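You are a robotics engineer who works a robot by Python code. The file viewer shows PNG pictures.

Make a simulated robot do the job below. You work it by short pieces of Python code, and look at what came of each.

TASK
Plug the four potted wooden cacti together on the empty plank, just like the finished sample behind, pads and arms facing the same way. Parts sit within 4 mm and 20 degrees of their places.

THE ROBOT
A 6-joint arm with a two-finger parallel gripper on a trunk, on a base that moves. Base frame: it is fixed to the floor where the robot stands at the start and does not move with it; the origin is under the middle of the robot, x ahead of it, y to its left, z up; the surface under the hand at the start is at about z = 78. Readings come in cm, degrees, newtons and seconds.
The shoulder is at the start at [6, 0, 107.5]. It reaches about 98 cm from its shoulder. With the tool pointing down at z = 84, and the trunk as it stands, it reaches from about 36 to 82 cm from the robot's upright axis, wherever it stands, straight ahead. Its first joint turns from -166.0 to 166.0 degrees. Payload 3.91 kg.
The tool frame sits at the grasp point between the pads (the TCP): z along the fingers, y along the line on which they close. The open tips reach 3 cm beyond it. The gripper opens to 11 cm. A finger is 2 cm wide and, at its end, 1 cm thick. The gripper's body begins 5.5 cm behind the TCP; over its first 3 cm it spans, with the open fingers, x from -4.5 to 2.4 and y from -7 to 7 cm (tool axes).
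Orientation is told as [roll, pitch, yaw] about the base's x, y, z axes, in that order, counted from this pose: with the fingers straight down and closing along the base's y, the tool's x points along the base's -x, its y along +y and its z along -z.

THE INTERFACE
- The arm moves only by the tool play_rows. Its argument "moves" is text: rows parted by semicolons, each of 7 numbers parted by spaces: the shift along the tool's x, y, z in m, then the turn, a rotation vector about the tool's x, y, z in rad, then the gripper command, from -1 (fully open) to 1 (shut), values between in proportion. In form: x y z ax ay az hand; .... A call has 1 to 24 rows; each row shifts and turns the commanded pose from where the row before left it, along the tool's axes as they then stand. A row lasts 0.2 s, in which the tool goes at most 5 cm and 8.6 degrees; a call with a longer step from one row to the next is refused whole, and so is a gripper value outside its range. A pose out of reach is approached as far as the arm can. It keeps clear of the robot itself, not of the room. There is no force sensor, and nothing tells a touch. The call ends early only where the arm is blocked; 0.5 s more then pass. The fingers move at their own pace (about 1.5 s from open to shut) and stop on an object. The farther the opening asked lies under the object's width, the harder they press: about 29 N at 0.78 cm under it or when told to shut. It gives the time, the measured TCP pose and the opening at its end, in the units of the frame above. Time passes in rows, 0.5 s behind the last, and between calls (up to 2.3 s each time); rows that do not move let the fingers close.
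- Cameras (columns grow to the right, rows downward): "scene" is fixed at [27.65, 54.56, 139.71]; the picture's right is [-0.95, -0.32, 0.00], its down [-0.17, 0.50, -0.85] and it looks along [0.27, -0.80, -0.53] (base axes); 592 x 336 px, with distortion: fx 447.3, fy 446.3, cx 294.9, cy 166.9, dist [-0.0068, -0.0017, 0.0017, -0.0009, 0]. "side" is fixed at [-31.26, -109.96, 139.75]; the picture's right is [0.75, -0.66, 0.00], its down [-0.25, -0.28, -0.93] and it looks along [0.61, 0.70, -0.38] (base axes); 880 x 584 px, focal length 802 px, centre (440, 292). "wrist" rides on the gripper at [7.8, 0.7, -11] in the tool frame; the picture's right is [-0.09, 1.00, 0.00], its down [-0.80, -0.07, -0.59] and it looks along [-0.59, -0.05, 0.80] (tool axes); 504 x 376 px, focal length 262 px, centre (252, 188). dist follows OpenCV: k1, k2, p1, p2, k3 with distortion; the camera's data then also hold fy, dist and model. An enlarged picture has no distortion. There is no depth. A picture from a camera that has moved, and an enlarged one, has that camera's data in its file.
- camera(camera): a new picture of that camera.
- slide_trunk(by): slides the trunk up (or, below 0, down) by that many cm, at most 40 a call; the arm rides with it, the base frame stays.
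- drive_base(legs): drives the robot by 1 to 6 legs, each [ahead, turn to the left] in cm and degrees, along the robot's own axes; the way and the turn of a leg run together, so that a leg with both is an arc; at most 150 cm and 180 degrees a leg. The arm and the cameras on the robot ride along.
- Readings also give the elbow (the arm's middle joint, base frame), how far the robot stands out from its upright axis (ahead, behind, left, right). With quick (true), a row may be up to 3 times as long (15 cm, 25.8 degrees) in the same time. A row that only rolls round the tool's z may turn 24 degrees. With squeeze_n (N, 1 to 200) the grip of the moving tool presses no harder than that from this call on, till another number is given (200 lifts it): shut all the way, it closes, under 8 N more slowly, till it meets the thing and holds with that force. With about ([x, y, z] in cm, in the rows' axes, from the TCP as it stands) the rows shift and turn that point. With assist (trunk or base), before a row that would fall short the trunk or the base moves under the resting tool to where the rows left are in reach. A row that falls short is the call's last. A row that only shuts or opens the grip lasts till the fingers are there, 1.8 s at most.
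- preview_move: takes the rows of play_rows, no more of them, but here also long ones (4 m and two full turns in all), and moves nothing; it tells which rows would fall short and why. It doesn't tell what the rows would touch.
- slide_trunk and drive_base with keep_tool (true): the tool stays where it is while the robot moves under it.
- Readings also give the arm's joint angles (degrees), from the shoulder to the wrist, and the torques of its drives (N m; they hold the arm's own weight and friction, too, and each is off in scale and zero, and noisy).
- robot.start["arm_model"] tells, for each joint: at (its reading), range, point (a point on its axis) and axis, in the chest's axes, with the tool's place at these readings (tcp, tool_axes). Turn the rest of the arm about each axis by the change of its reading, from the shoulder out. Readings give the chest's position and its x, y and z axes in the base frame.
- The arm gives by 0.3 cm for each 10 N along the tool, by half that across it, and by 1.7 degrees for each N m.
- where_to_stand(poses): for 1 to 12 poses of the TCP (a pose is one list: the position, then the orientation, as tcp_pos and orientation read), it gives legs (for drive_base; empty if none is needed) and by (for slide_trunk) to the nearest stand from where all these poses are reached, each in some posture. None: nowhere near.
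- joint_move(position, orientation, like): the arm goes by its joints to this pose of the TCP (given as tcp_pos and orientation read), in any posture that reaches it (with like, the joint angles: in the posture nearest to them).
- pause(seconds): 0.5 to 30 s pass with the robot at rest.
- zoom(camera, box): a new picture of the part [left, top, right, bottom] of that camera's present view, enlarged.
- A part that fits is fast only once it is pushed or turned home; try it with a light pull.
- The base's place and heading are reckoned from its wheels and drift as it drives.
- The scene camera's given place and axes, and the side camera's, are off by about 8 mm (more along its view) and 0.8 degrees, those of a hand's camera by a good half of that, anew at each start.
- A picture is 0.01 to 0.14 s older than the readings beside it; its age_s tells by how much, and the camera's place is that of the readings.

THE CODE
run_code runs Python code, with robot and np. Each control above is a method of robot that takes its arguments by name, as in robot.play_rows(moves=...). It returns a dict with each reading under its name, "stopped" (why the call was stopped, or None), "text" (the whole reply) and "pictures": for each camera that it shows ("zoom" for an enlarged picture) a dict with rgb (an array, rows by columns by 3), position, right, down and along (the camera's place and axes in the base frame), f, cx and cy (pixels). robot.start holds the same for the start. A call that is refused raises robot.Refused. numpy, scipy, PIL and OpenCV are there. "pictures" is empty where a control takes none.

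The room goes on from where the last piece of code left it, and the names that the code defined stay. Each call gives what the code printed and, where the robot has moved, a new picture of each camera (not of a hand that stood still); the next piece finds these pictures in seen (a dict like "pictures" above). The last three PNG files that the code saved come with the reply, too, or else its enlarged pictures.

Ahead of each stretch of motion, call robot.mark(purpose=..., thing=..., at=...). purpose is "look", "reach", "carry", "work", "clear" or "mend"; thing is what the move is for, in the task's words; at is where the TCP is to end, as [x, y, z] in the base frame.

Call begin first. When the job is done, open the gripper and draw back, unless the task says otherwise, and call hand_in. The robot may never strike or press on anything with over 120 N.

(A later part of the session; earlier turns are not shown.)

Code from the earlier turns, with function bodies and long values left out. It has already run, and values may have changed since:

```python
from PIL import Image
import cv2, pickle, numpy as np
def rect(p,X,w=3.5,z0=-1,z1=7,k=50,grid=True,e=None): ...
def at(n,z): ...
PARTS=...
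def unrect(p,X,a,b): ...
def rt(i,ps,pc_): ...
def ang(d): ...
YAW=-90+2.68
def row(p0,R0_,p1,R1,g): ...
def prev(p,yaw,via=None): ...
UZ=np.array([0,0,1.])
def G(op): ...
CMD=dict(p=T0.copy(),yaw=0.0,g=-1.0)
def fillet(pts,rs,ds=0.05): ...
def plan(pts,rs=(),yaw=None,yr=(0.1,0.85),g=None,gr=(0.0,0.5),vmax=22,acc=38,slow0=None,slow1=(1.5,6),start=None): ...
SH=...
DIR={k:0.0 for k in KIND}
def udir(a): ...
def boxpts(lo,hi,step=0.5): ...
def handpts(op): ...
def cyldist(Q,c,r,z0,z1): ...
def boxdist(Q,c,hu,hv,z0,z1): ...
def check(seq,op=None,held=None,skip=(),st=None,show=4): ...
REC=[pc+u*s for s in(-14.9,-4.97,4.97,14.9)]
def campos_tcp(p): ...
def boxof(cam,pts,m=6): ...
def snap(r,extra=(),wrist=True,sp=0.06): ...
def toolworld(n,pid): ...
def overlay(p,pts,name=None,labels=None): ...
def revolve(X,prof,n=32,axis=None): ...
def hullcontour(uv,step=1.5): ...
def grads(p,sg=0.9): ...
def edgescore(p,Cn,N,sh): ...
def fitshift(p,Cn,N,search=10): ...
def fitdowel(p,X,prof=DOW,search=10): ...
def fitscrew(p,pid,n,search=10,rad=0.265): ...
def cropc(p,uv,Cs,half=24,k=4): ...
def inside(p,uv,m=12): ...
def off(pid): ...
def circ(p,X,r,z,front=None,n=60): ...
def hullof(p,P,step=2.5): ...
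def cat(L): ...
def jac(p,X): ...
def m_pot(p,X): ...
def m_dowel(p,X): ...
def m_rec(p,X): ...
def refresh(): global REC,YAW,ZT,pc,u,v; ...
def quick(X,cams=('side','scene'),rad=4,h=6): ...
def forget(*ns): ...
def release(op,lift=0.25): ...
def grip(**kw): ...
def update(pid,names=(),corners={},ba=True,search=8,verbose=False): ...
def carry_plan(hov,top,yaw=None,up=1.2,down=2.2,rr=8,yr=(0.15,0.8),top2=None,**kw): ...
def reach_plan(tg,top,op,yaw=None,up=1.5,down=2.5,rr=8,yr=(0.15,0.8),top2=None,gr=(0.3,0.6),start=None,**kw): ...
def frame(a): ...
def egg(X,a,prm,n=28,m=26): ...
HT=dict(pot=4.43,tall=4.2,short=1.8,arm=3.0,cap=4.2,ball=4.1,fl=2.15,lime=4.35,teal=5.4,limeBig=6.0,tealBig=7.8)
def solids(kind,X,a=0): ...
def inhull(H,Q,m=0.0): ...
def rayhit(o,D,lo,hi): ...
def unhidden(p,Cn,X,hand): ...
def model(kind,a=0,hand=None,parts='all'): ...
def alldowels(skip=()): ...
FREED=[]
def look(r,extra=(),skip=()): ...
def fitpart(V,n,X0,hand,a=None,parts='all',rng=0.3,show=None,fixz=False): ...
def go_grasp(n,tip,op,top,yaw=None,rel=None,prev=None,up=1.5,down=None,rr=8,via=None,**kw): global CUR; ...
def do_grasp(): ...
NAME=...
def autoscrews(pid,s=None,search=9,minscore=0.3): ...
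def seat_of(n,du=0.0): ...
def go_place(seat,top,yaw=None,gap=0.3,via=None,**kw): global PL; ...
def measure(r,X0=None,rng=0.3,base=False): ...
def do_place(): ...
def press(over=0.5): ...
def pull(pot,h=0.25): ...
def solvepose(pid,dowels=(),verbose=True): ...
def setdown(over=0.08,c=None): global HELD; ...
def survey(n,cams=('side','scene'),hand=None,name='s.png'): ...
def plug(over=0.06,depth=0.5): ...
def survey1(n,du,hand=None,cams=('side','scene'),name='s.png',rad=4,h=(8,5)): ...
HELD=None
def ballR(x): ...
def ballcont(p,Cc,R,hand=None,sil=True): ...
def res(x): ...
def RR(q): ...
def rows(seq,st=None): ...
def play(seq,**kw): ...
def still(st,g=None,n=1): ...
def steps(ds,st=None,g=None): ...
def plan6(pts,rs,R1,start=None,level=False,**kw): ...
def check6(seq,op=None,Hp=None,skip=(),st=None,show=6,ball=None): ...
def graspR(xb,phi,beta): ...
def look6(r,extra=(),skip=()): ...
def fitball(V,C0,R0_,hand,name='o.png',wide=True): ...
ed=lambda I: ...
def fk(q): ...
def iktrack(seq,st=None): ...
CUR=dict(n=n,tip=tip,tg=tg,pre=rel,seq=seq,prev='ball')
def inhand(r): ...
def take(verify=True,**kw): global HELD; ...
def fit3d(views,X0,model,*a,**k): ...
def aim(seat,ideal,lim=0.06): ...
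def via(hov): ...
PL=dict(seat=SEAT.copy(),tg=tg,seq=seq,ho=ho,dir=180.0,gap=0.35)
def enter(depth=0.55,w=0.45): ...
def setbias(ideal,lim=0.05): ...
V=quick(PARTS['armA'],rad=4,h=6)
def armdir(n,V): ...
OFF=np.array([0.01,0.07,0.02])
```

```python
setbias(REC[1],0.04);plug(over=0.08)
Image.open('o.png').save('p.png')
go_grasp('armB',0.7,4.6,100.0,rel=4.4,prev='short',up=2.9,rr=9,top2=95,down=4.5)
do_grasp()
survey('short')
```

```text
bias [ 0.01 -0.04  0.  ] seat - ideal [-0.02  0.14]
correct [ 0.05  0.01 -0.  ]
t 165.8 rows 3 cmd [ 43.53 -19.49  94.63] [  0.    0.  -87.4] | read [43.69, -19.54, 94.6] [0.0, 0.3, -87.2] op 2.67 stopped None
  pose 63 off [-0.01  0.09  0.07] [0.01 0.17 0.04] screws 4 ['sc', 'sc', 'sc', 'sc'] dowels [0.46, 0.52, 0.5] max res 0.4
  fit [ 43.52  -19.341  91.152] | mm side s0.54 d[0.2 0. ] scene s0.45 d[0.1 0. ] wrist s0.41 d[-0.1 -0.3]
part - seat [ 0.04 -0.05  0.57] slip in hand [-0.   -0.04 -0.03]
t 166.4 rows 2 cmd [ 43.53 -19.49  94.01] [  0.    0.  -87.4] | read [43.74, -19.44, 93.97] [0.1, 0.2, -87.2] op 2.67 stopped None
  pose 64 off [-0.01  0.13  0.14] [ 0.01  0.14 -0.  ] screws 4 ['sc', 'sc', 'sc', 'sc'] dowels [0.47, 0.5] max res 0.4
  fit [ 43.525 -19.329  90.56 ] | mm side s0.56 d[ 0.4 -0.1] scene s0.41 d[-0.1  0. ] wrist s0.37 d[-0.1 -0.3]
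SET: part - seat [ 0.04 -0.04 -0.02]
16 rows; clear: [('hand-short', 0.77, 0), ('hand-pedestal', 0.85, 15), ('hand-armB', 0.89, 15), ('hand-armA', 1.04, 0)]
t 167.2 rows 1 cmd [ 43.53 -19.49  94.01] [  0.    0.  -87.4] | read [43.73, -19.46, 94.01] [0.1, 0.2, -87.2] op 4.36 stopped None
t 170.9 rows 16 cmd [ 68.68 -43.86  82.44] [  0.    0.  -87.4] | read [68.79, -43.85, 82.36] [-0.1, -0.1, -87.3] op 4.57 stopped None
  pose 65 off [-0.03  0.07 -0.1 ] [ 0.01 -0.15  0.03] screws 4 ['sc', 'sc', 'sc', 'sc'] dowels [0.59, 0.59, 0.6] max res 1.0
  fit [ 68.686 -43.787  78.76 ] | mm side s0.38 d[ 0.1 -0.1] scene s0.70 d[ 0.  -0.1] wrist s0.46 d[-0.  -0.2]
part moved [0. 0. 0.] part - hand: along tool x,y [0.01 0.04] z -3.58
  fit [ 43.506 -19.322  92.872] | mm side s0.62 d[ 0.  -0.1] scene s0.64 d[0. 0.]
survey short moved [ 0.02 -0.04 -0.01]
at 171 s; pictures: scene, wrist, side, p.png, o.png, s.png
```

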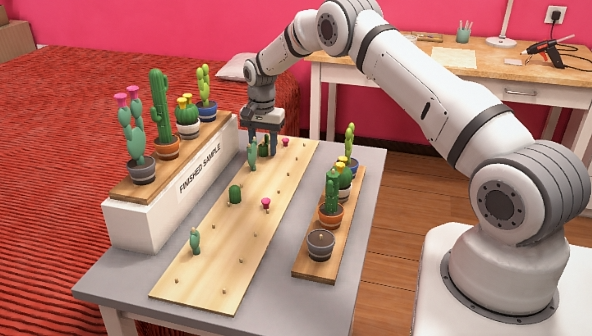

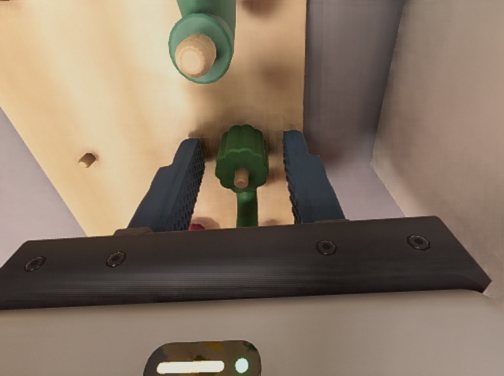

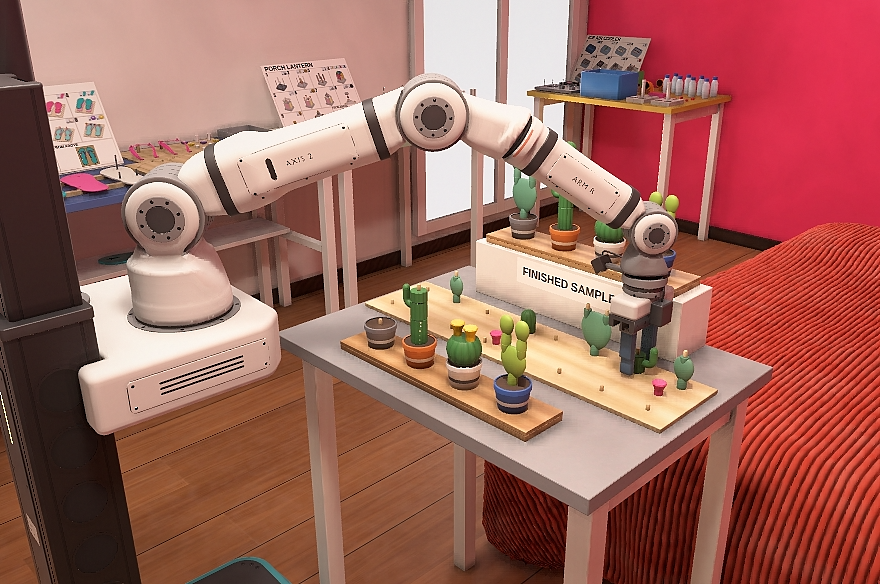

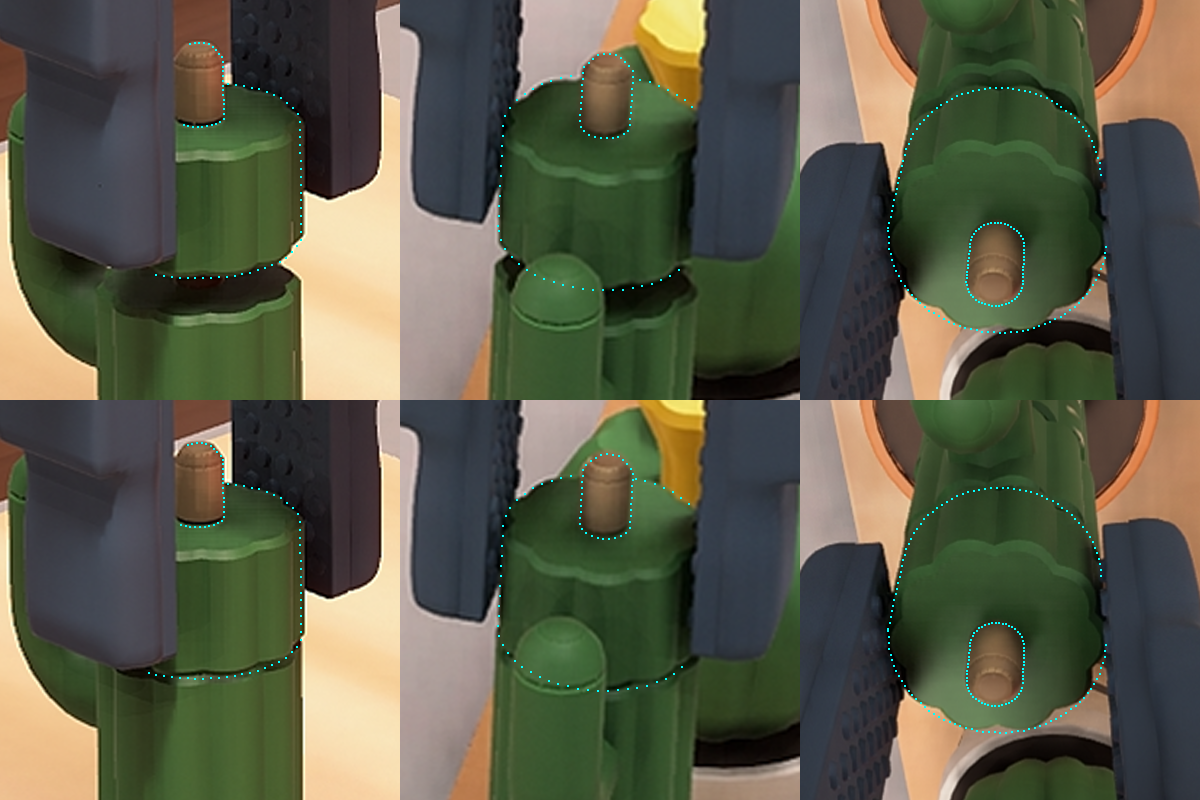

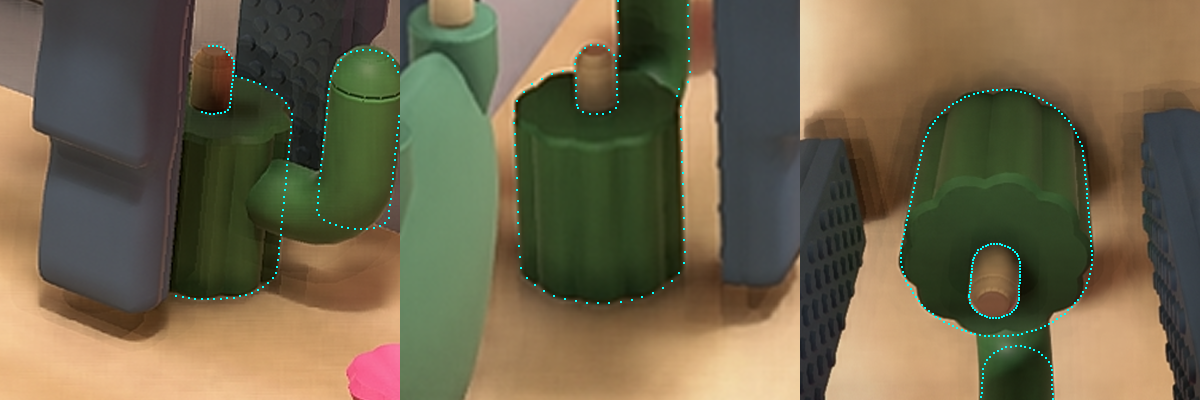

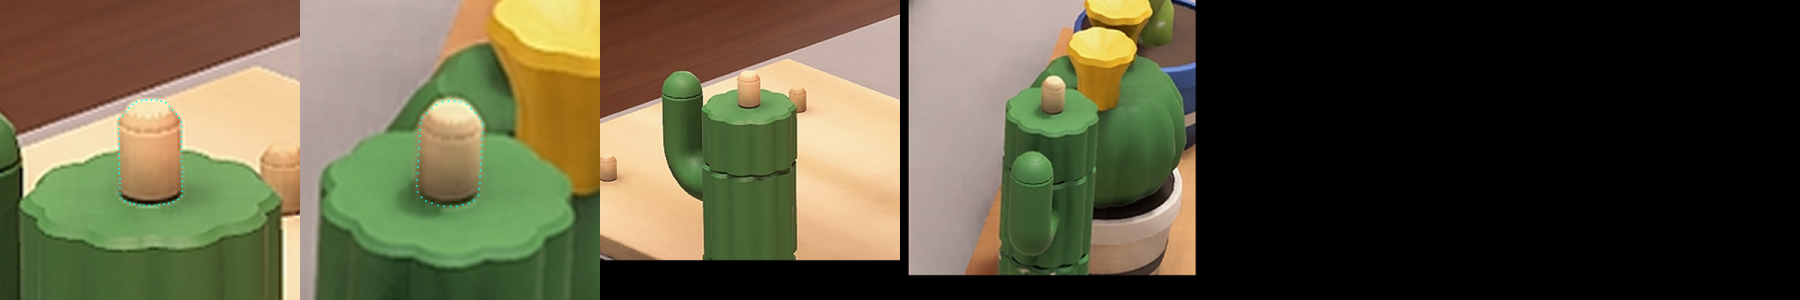

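```python
from PIL import Image
r=robot.camera(camera='scene');Image.fromarray(r['pictures']['scene']['rgb']).save('o.png')
r=robot.camera(camera='side');Image.fromarray(r['pictures']['side']['rgb']).save('p.png')
r=robot.camera(camera='wrist');Image.fromarray(r['pictures']['wrist']['rgb']).save('s.png')
```

```text
at 171 s; pictures: o.png, p.png, s.png
```

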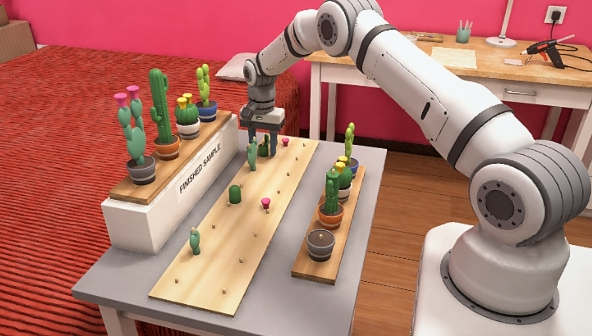

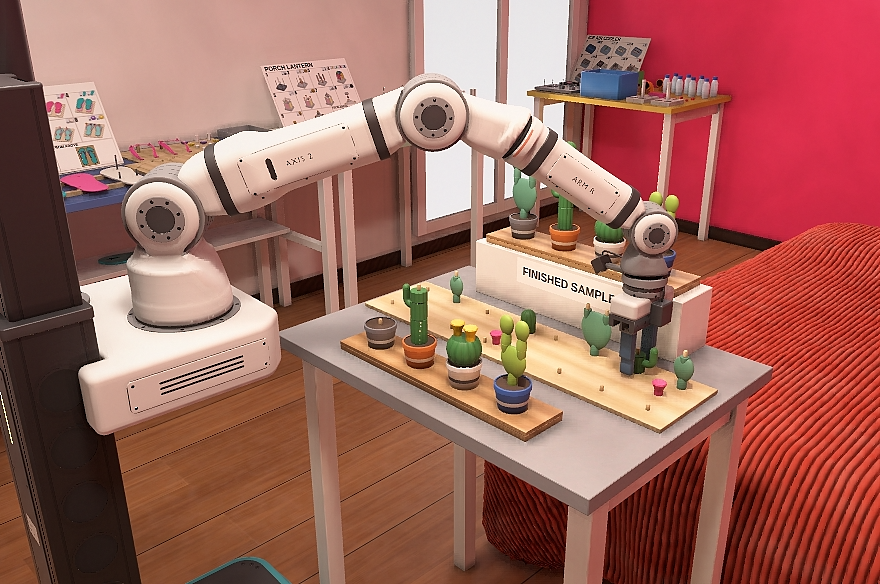

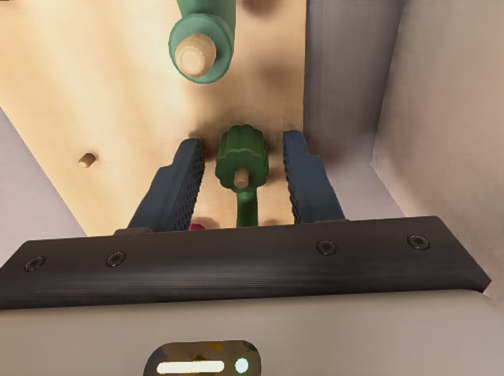

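```python
take()
go_place(aim(seat_of('short'),REC[1],0.04),96,top2=101.5,rr=9,up=4.5,down=2.2);PL['seat']=seat_of('short')
print([q['p'].round(1).tolist() for q in PL['seq']])
```

```text
t 172.4 rows 1 cmd [ 68.68 -43.86  82.44] [  0.    0.  -87.4] | read [68.82, -43.73, 82.28] [-0.1, -0.1, -87.3] op 2.72 stopped None
  pose 66 off [ 0.03  0.09 -0.13] [-0.06 -0.15  0.03] screws 4 ['sc', 'sc', 'sc', 'sc'] dowels [0.59, 0.61] max res 0.5
  fit [ 68.703 -43.736  78.77 ] | mm side s0.34 d[ 0.2 -0.1] scene s0.59 d[ 0.  -0.1] wrist s0.44 d[-0.1 -0.1]
in hand [ 0.    0.03 -3.54] expected [ 0.   -0.   -3.58]
16 rows; clear: [('part-short', 0.28, 15), ('hand-pedestal', 0.85, 0), ('hand-short', 1.29, 15), ('part-armA', 1.48, 15), ('hand-splank', 1.55, 1)]
[[68.7, -43.9, 83.2], [68.7, -43.9, 84.9], [68.6, -43.8, 88.1], [67.9, -43.1, 92.3], [65.9, -41.2, 95.6], [63.0, -38.4, 97.2], [59.9, -35.4, 97.9], [56.8, -32.4, 98.6], [53.7, -29.3, 99.3], [50.6, -26.3, 99.9], [47.5, -23.3, 100.5], [44.9, -20.8, 100.6], [43.6, -19.5, 99.8], [43.5, -19.5, 98.7], [43.5, -19.5, 97.9], [43.5, -19.5, 97.2]]
at 172 s; pictures: scene, wrist, side, o.png, p.png
```

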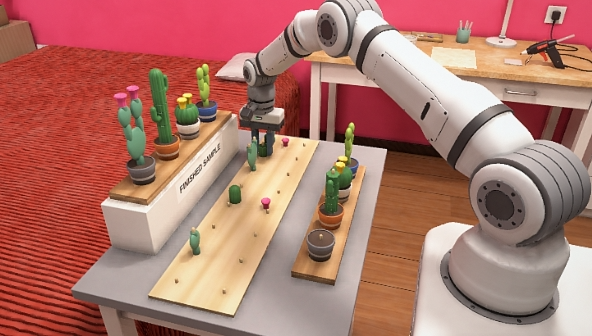

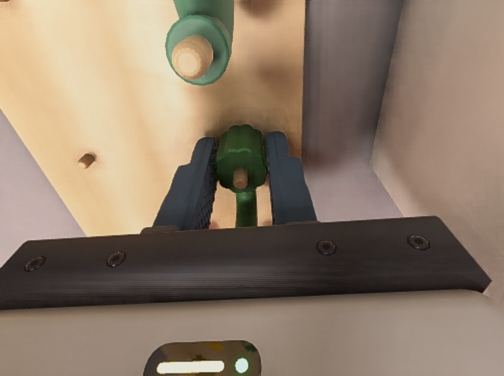

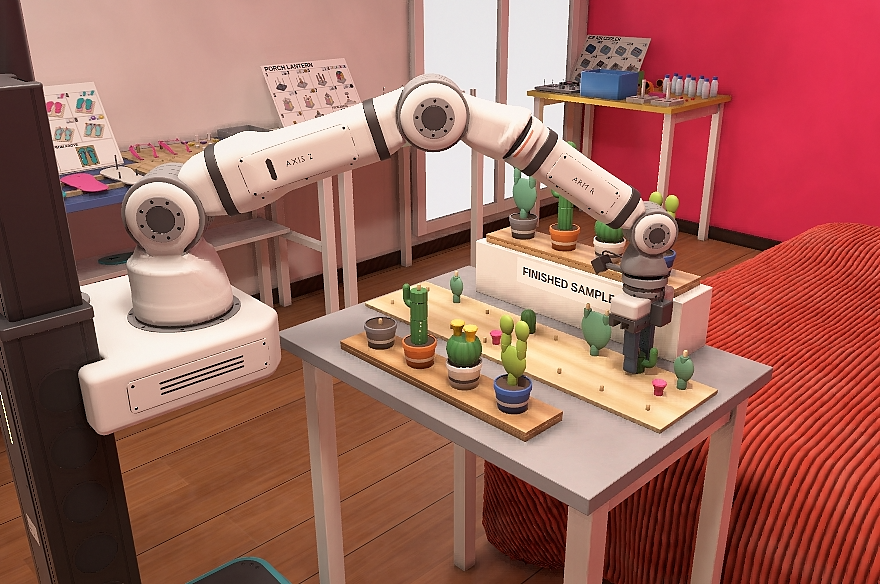

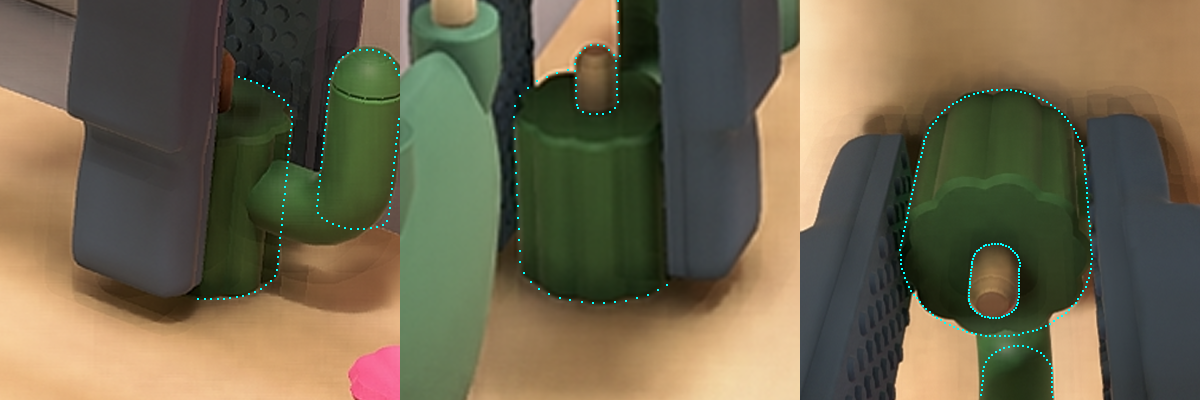

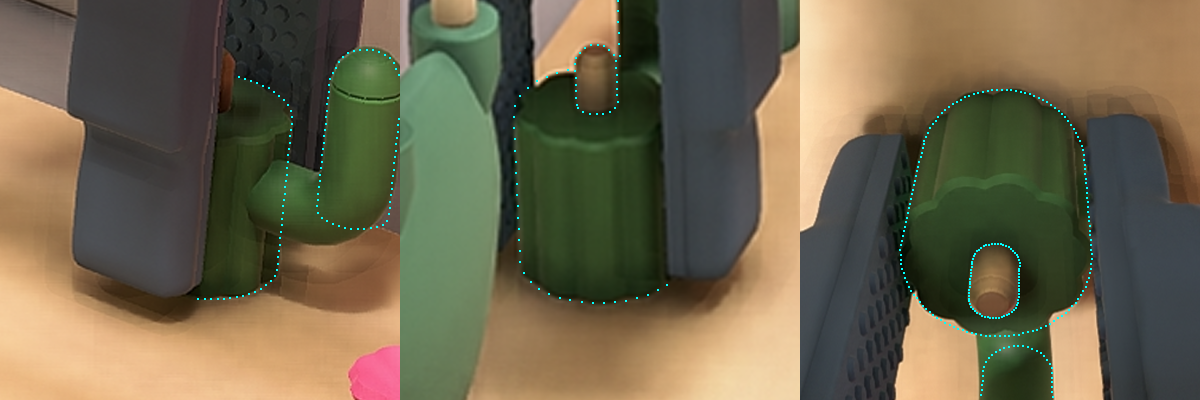

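```python
do_place();FREED.append(HELD['home']+0.46*UZ)
```

```text
t 176.1 rows 16 cmd [ 43.5  -19.46  97.19] [  0.    0.  -87.4] | read [43.47, -19.61, 97.13] [-0.2, 0.3, -87.3] op 2.72 stopped None
  pose 67 off [-0.11  0.02  0.05] [-0.1   0.2  -0.05] screws 4 ['sc', 'sc', 'sc', 'sc'] dowels [0.47, 0.62, 0.52] max res 0.4
  fit [ 43.383 -19.42   93.686] | mm side s0.47 d[0.2 0. ] scene s0.57 d[ 0.2 -0.3] wrist s0.42 d[-0.1 -0.2]
  fit [ 43.373 -19.399  93.686] | mm side s0.52 d[-0.1  0.1] scene s0.49 d[ 0.  -0.2] wrist s0.40 d[ 0.  -0.1]
  base - whole [-0.01  0.02  0.  ]
part - seat [-0.12 -0.1   1.31] slip in hand [ 0.   -0.01 -0.01]
  fit [ 43.494 -19.339  92.872] | mm side s0.44 d[-0.  -0.6] scene s0.51 d[-0.  -0.4]
dowel - expected [-0.01 -0.02  0.  ]
at 176 s; pictures: scene, wrist, side, o.png
```

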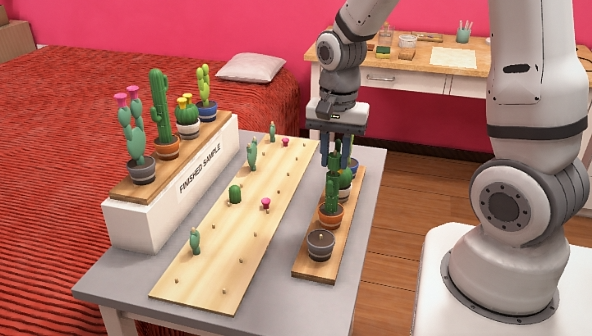

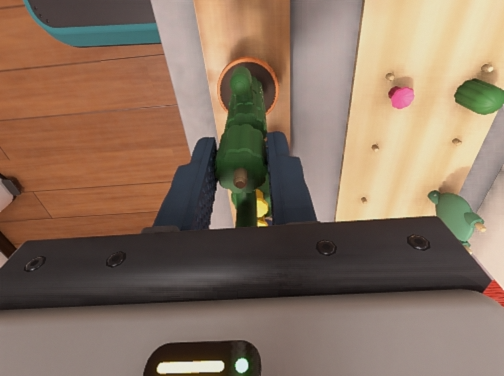

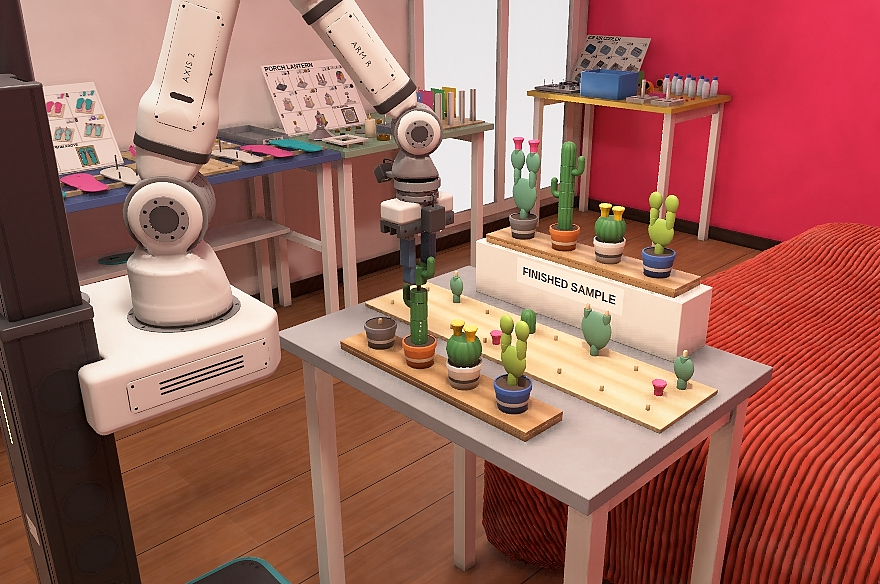

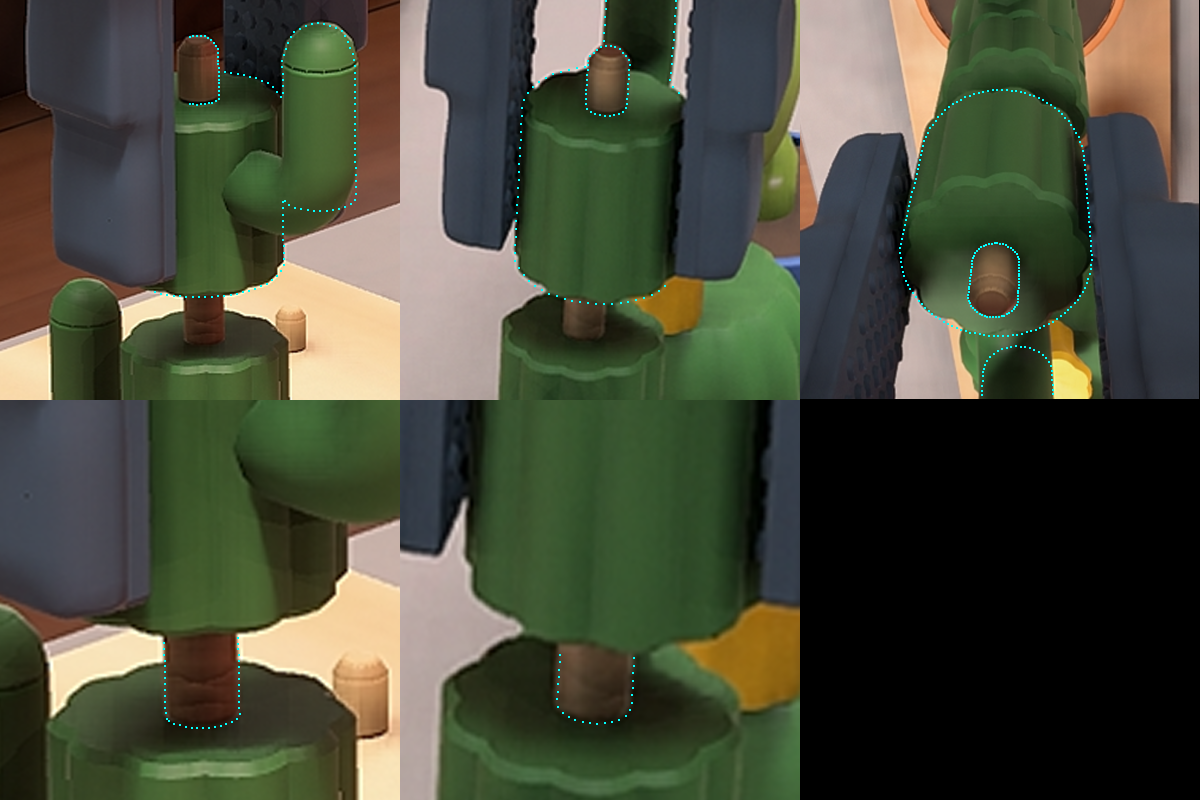

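```python
setbias(REC[1],0.03);plug(over=0.08)
```

```text
bias [ 0.   -0.03  0.  ] seat - ideal [-0.    0.11]
correct [ 0.07  0.05 -0.  ]
t 177.1 rows 3 cmd [ 43.56 -19.41  96.4 ] [  0.    0.  -87.4] | read [43.58, -19.55, 96.29] [-0.3, 0.3, -87.3] op 2.72 stopped None
  pose 68 off [-0.04  0.04  0.03] [-0.1   0.23 -0.07] screws 4 ['sc', 'sc', 'sc', 'sc'] dowels [0.45, 0.51, 0.6, 0.5] max res 0.6
  fit [ 43.529 -19.377  92.85 ] | mm side s0.41 d[ 0.2 -0.1] scene s0.61 d[ 0.1 -0.2] wrist s0.39 d[-0.1 -0.2]
part - seat [ 0.02 -0.05  0.48] slip in hand [ 0.   -0.03 -0.03]
t 177.7 rows 2 cmd [ 43.56 -19.41  95.84] [  0.    0.  -87.4] | read [43.61, -19.57, 95.85] [-0.2, 0.2, -87.3] op 2.72 stopped None
  pose 69 off [-0.04  0.05  0.13] [-0.12  0.17 -0.07] screws 4 ['sc', 'sc', 'sc', 'sc'] dowels [0.46, 0.49, 0.59, 0.52] max res 0.5
  fit [ 43.518 -19.365  92.391] | mm side s0.40 d[ 0.2 -0.5] scene s0.59 d[0. 0.] wrist s0.38 d[-0.  -0.1]
SET: part - seat [ 0.01 -0.04  0.02]
at 178 s; pictures: scene, wrist, side, o.png
```

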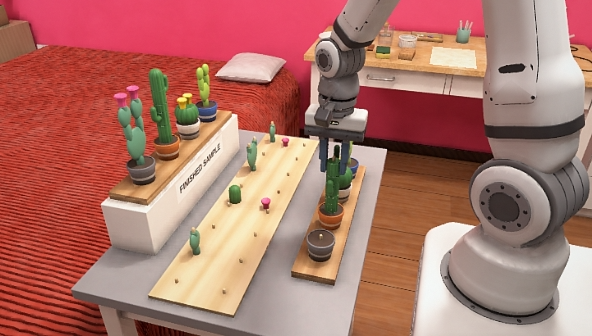

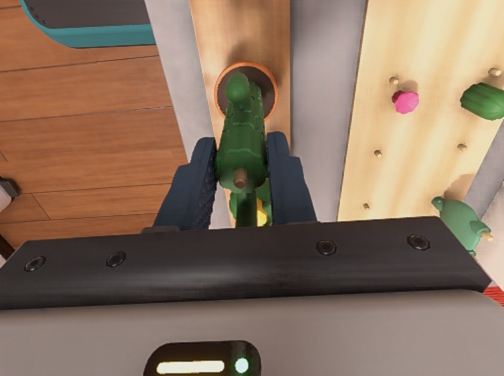

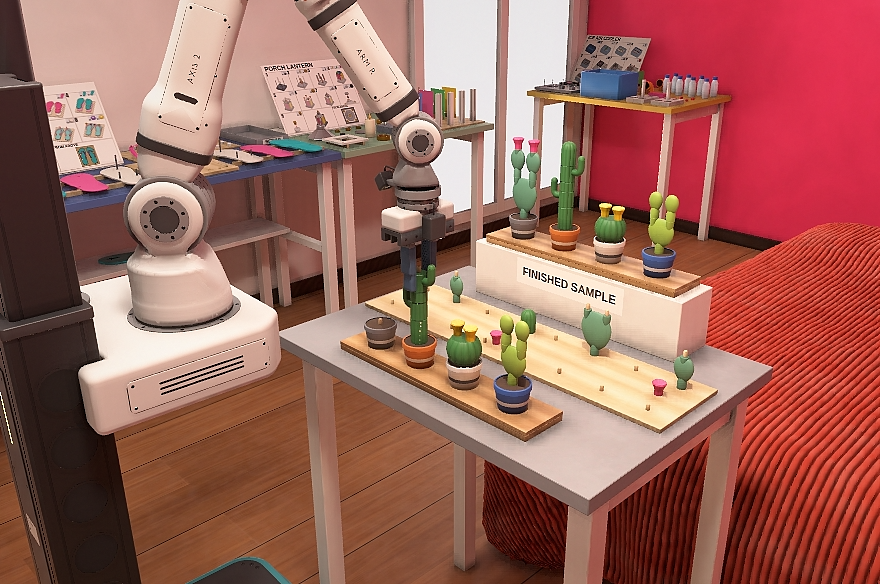

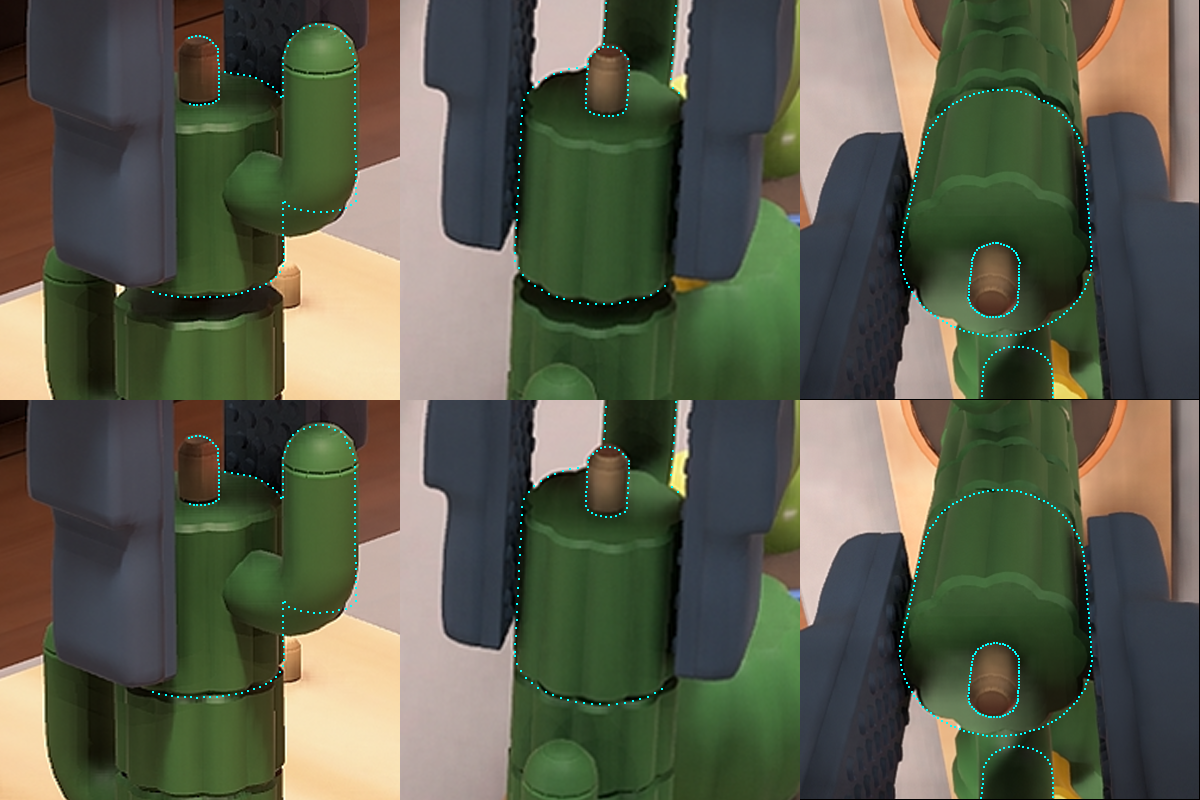

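```python
print(SH['cap'],SH['arm'],SH['tealBig'],SH['teal'],SH['fl'],HT)
go_grasp('cap',1.2,4.6,102.5,rel=4.4,prev='armB',up=4.4,rr=7,top2=93,down=3.0)
print([q['p'].round(1).tolist() for q in CUR['seq']])
```

```text
[(0, 1.4, 0, 4.2)] [(0, 1.4, 0, 3), (0, 0.35, 0, 4), (2.87, 0.6, 1.2, 5), (1.8, 0.6, 1.1, 2.3)] [(0, 0.73, 0, 7.8), (-2.1, 0.73, 2, 7.8), (2.1, 0.73, 2, 7.8), (-1, 0.73, 1.3, 7.8), (1, 0.73, 1.3, 7.8), (-1.88, 0.35, 7, 8.8), (1.88, 0.35, 7, 8.8)] [(0, 0.73, 0, 5.4), (0, 0.35, 0, 6.4), (-0.94, 0.73, 1.8, 5), (0.94, 0.73, 1.8, 5)] [(0, 1.12, 1.3, 2.2), (0, 0.7, 0, 1.3)] {'pot': 4.42, 'tall': 4.2, 'short': 1.8, 'arm': 3.0, 'cap': 4.2, 'ball': 4.1, 'fl': 2.15, 'lime': 4.35, 'teal': 5.4, 'limeBig': 6.0, 'tealBig': 7.8}
14 rows; clear: [('hand-armB', 0.75, 1), ('hand-cap', 0.88, 11), ('hand-short', 1.05, 0), ('hand-pedestal', 1.58, 13)]
[[43.6, -19.4, 96.6], [43.6, -19.4, 98.9], [43.7, -19.4, 100.8], [45.5, -19.6, 101.2], [48.8, -19.9, 100.4], [52.8, -20.3, 98.8], [56.8, -20.7, 97.1], [60.8, -21.1, 95.5], [64.3, -21.4, 93.1], [66.4, -21.6, 89.5], [66.9, -21.7, 86.4], [66.9, -21.7, 84.8], [66.9, -21.7, 83.7], [66.9, -21.7, 82.9]]
at 178 s; pictures: scene, wrist, side
```

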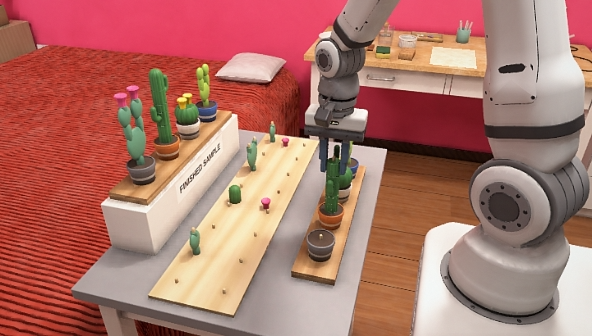

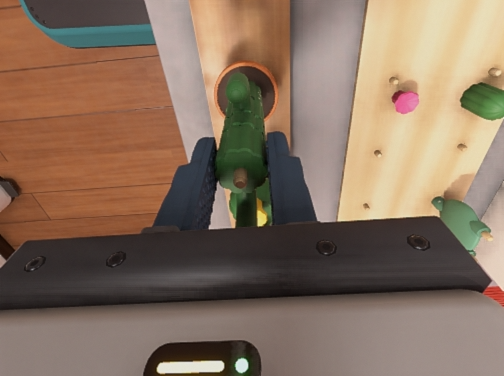

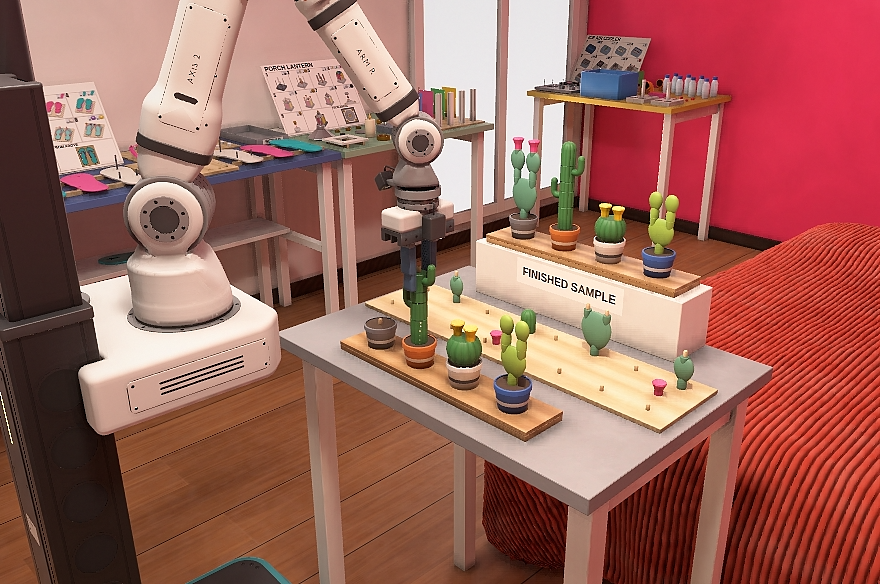

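```python
go_grasp('cap',0.9,4.6,102.8,rel=4.4,prev='armB',up=4.4,rr=7,top2=93,down=3.2)
do_grasp();survey('armB');print(PARTS['armB'],PARTS['armB']-REC[1])
```

```text
14 rows; clear: [('hand-armB', 0.75, 1), ('hand-cap', 0.89, 13), ('hand-short', 1.05, 0), ('hand-pedestal', 1.58, 12)]
t 178.5 rows 1 cmd [ 43.56 -19.41  95.84] [  0.    0.  -87.4] | read [43.64, -19.44, 95.77] [-0.2, 0.2, -87.3] op 4.44 stopped None
t 181.7 rows 14 cmd [ 66.92 -21.68  82.64] [  0.    0.  -87.4] | read [67.01, -21.68, 82.56] [0.2, 0.3, -87.4] op 4.61 stopped None
  pose 70 off [0.03 0.07 0.04] [ 0.06  0.14 -0.03] screws 4 ['sc', 'sc', 'sc', 'sc'] dowels [0.58] max res 0.4
  fit [ 66.944 -21.62   78.76 ] | mm side s0.59 d[0.2 0.1] scene s0.75 d[-0.   0.3] wrist s0.53 d[-0.  -0.5]
part moved [ 0.01 -0.01  0.  ] part - hand: along tool x,y [-0.01 -0.02] z -3.92
  fit [ 43.518 -19.346  95.884] | mm side s0.74 d[-0.1  0.1] scene s0.59 d[0. 0.]
survey armB moved [ 0.01 -0.02  0.01] 
[ 43.51821715 -19.34604665  92.3836851 ] [1.08216826e-02 8.47663257e-02 1.34436705e+01]
at 182 s; pictures: scene, wrist, side, o.png, s.png
```

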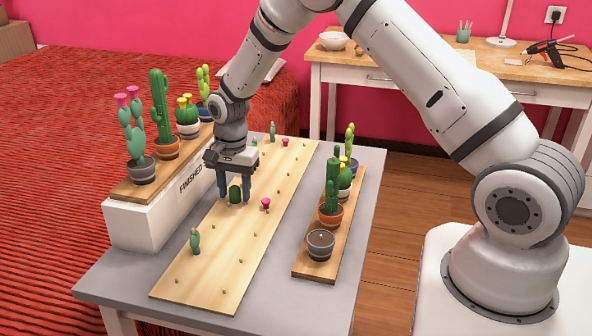

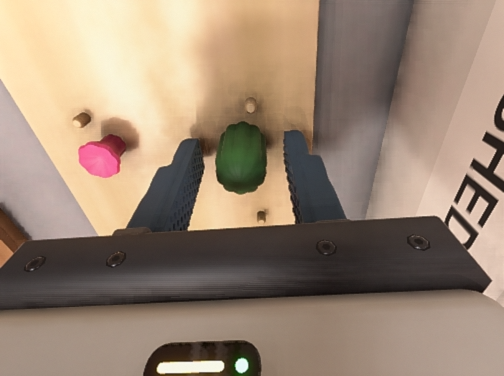

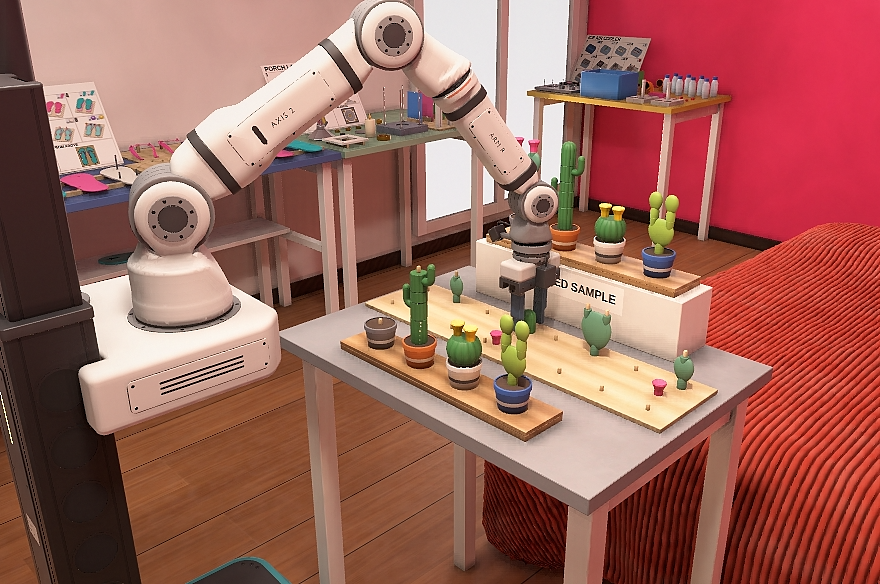

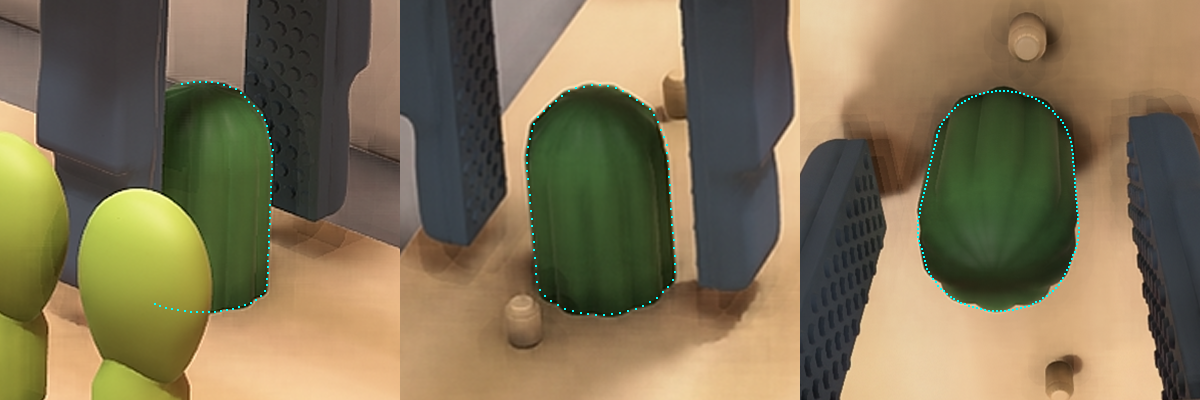

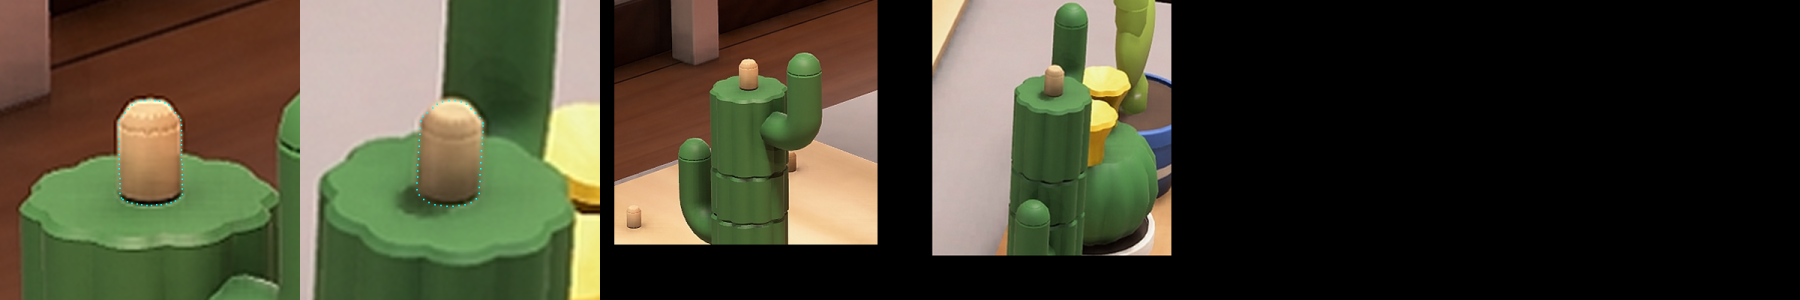

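```python
take()
go_place(aim(seat_of('armB'),REC[1],0.03),94,top2=105,rr=8,up=1.5,down=2.2);PL['seat']=seat_of('armB')
print([q['p'].round(1).tolist() for q in PL['seq']])
```

```text
t 183.3 rows 1 cmd [ 66.92 -21.68  82.64] [  0.    0.  -87.4] | read [67.0, -21.69, 82.58] [0.1, 0.3, -87.4] op 2.71 stopped None
  pose 71 off [0.03 0.08 0.04] [ 0.07  0.14 -0.05] screws 4 ['sc', 'sc', 'sc', 'sc'] dowels [0.58] max res 0.3
  fit [ 66.97  -21.62   78.722] | mm side s0.47 d[ 0.1 -0.1] scene s0.54 d[-0.   0.1] wrist s0.42 d[-0.2  0. ]
in hand [ 0.01 -0.02 -3.95] expected [-0.    0.   -3.92]
14 rows; clear: [('part-armB', 0.77, 12), ('hand-armB', 1.57, 13), ('hand-pedestal', 1.58, 0), ('hand-splank', 2.28, 0), ('part-short', 3.42, 13)]
[[66.9, -21.7, 83.4], [66.9, -21.7, 85.0], [66.6, -21.6, 88.0], [65.3, -21.5, 92.0], [62.8, -21.3, 95.4], [59.2, -20.9, 97.6], [55.4, -20.6, 99.4], [51.5, -20.2, 101.2], [47.8, -19.8, 102.9], [44.9, -19.6, 103.7], [43.5, -19.4, 103.2], [43.5, -19.4, 102.1], [43.5, -19.4, 101.3], [43.5, -19.4, 100.6]]
at 183 s; pictures: scene, wrist, side, o.png, p.png
```

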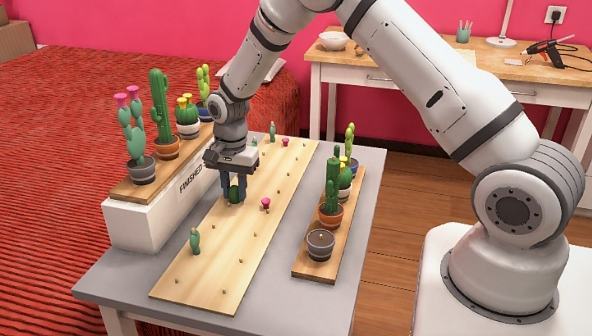

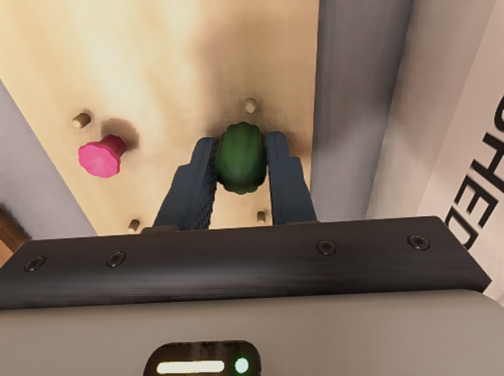

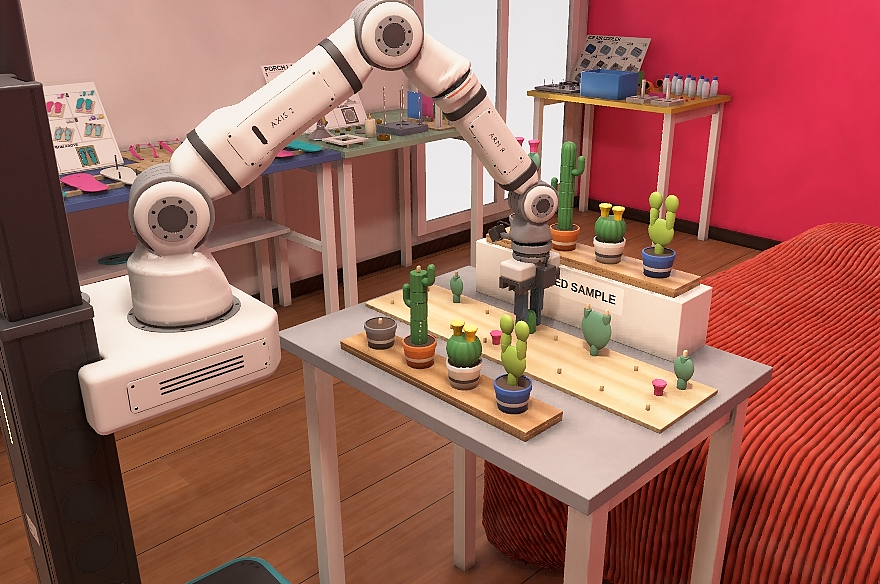

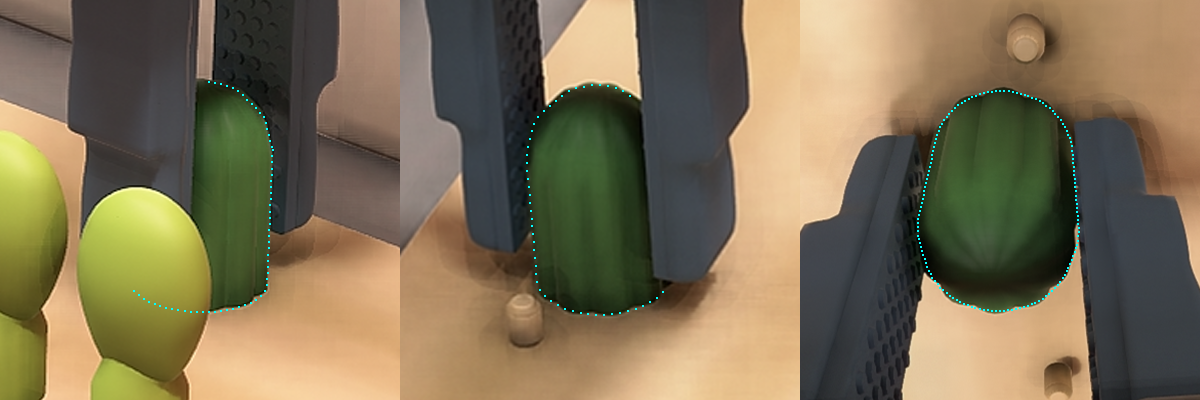

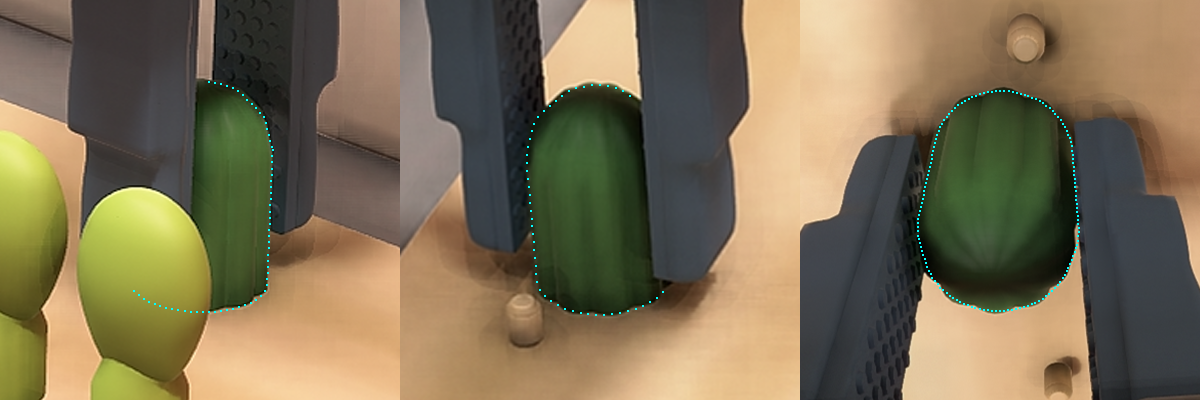

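```python
do_place()
```

```text
t 186.5 rows 14 cmd [ 43.49 -19.43 100.62] [  0.    0.  -87.4] | read [43.49, -19.57, 100.44] [0.1, 0.3, -87.4] op 2.71 stopped None
  pose 72 off [0.01 0.06 0.02] [ 0.07  0.21 -0.1 ] screws 4 ['sc', 'sc', 'sc', 'sc'] dowels [0.47, 0.49, 0.61, 0.55] max res 0.7
  fit [ 43.511 -19.415  96.68 ] | mm side s0.52 d[0.  0.2] scene s0.51 d[-0.2 -0.3] wrist s0.41 d[-0.2 -0.2]
  fit [ 43.511 -19.415  96.68 ] | mm side s0.52 d[0.  0.2] scene s0.51 d[-0.2 -0.3] wrist s0.41 d[-0.2 -0.2]
  base - whole [0. 0. 0.]
part - seat [-0.01 -0.07  1.3 ] slip in hand [ 0.   -0.03  0.  ]
  fit [ 43.501 -19.329  95.884] | mm side s0.36 d[0.  0.1] scene s0.47 d[-0.  -0.4]
dowel - expected [-0.02  0.02  0.  ]
at 187 s; pictures: scene, wrist, side, o.png
```

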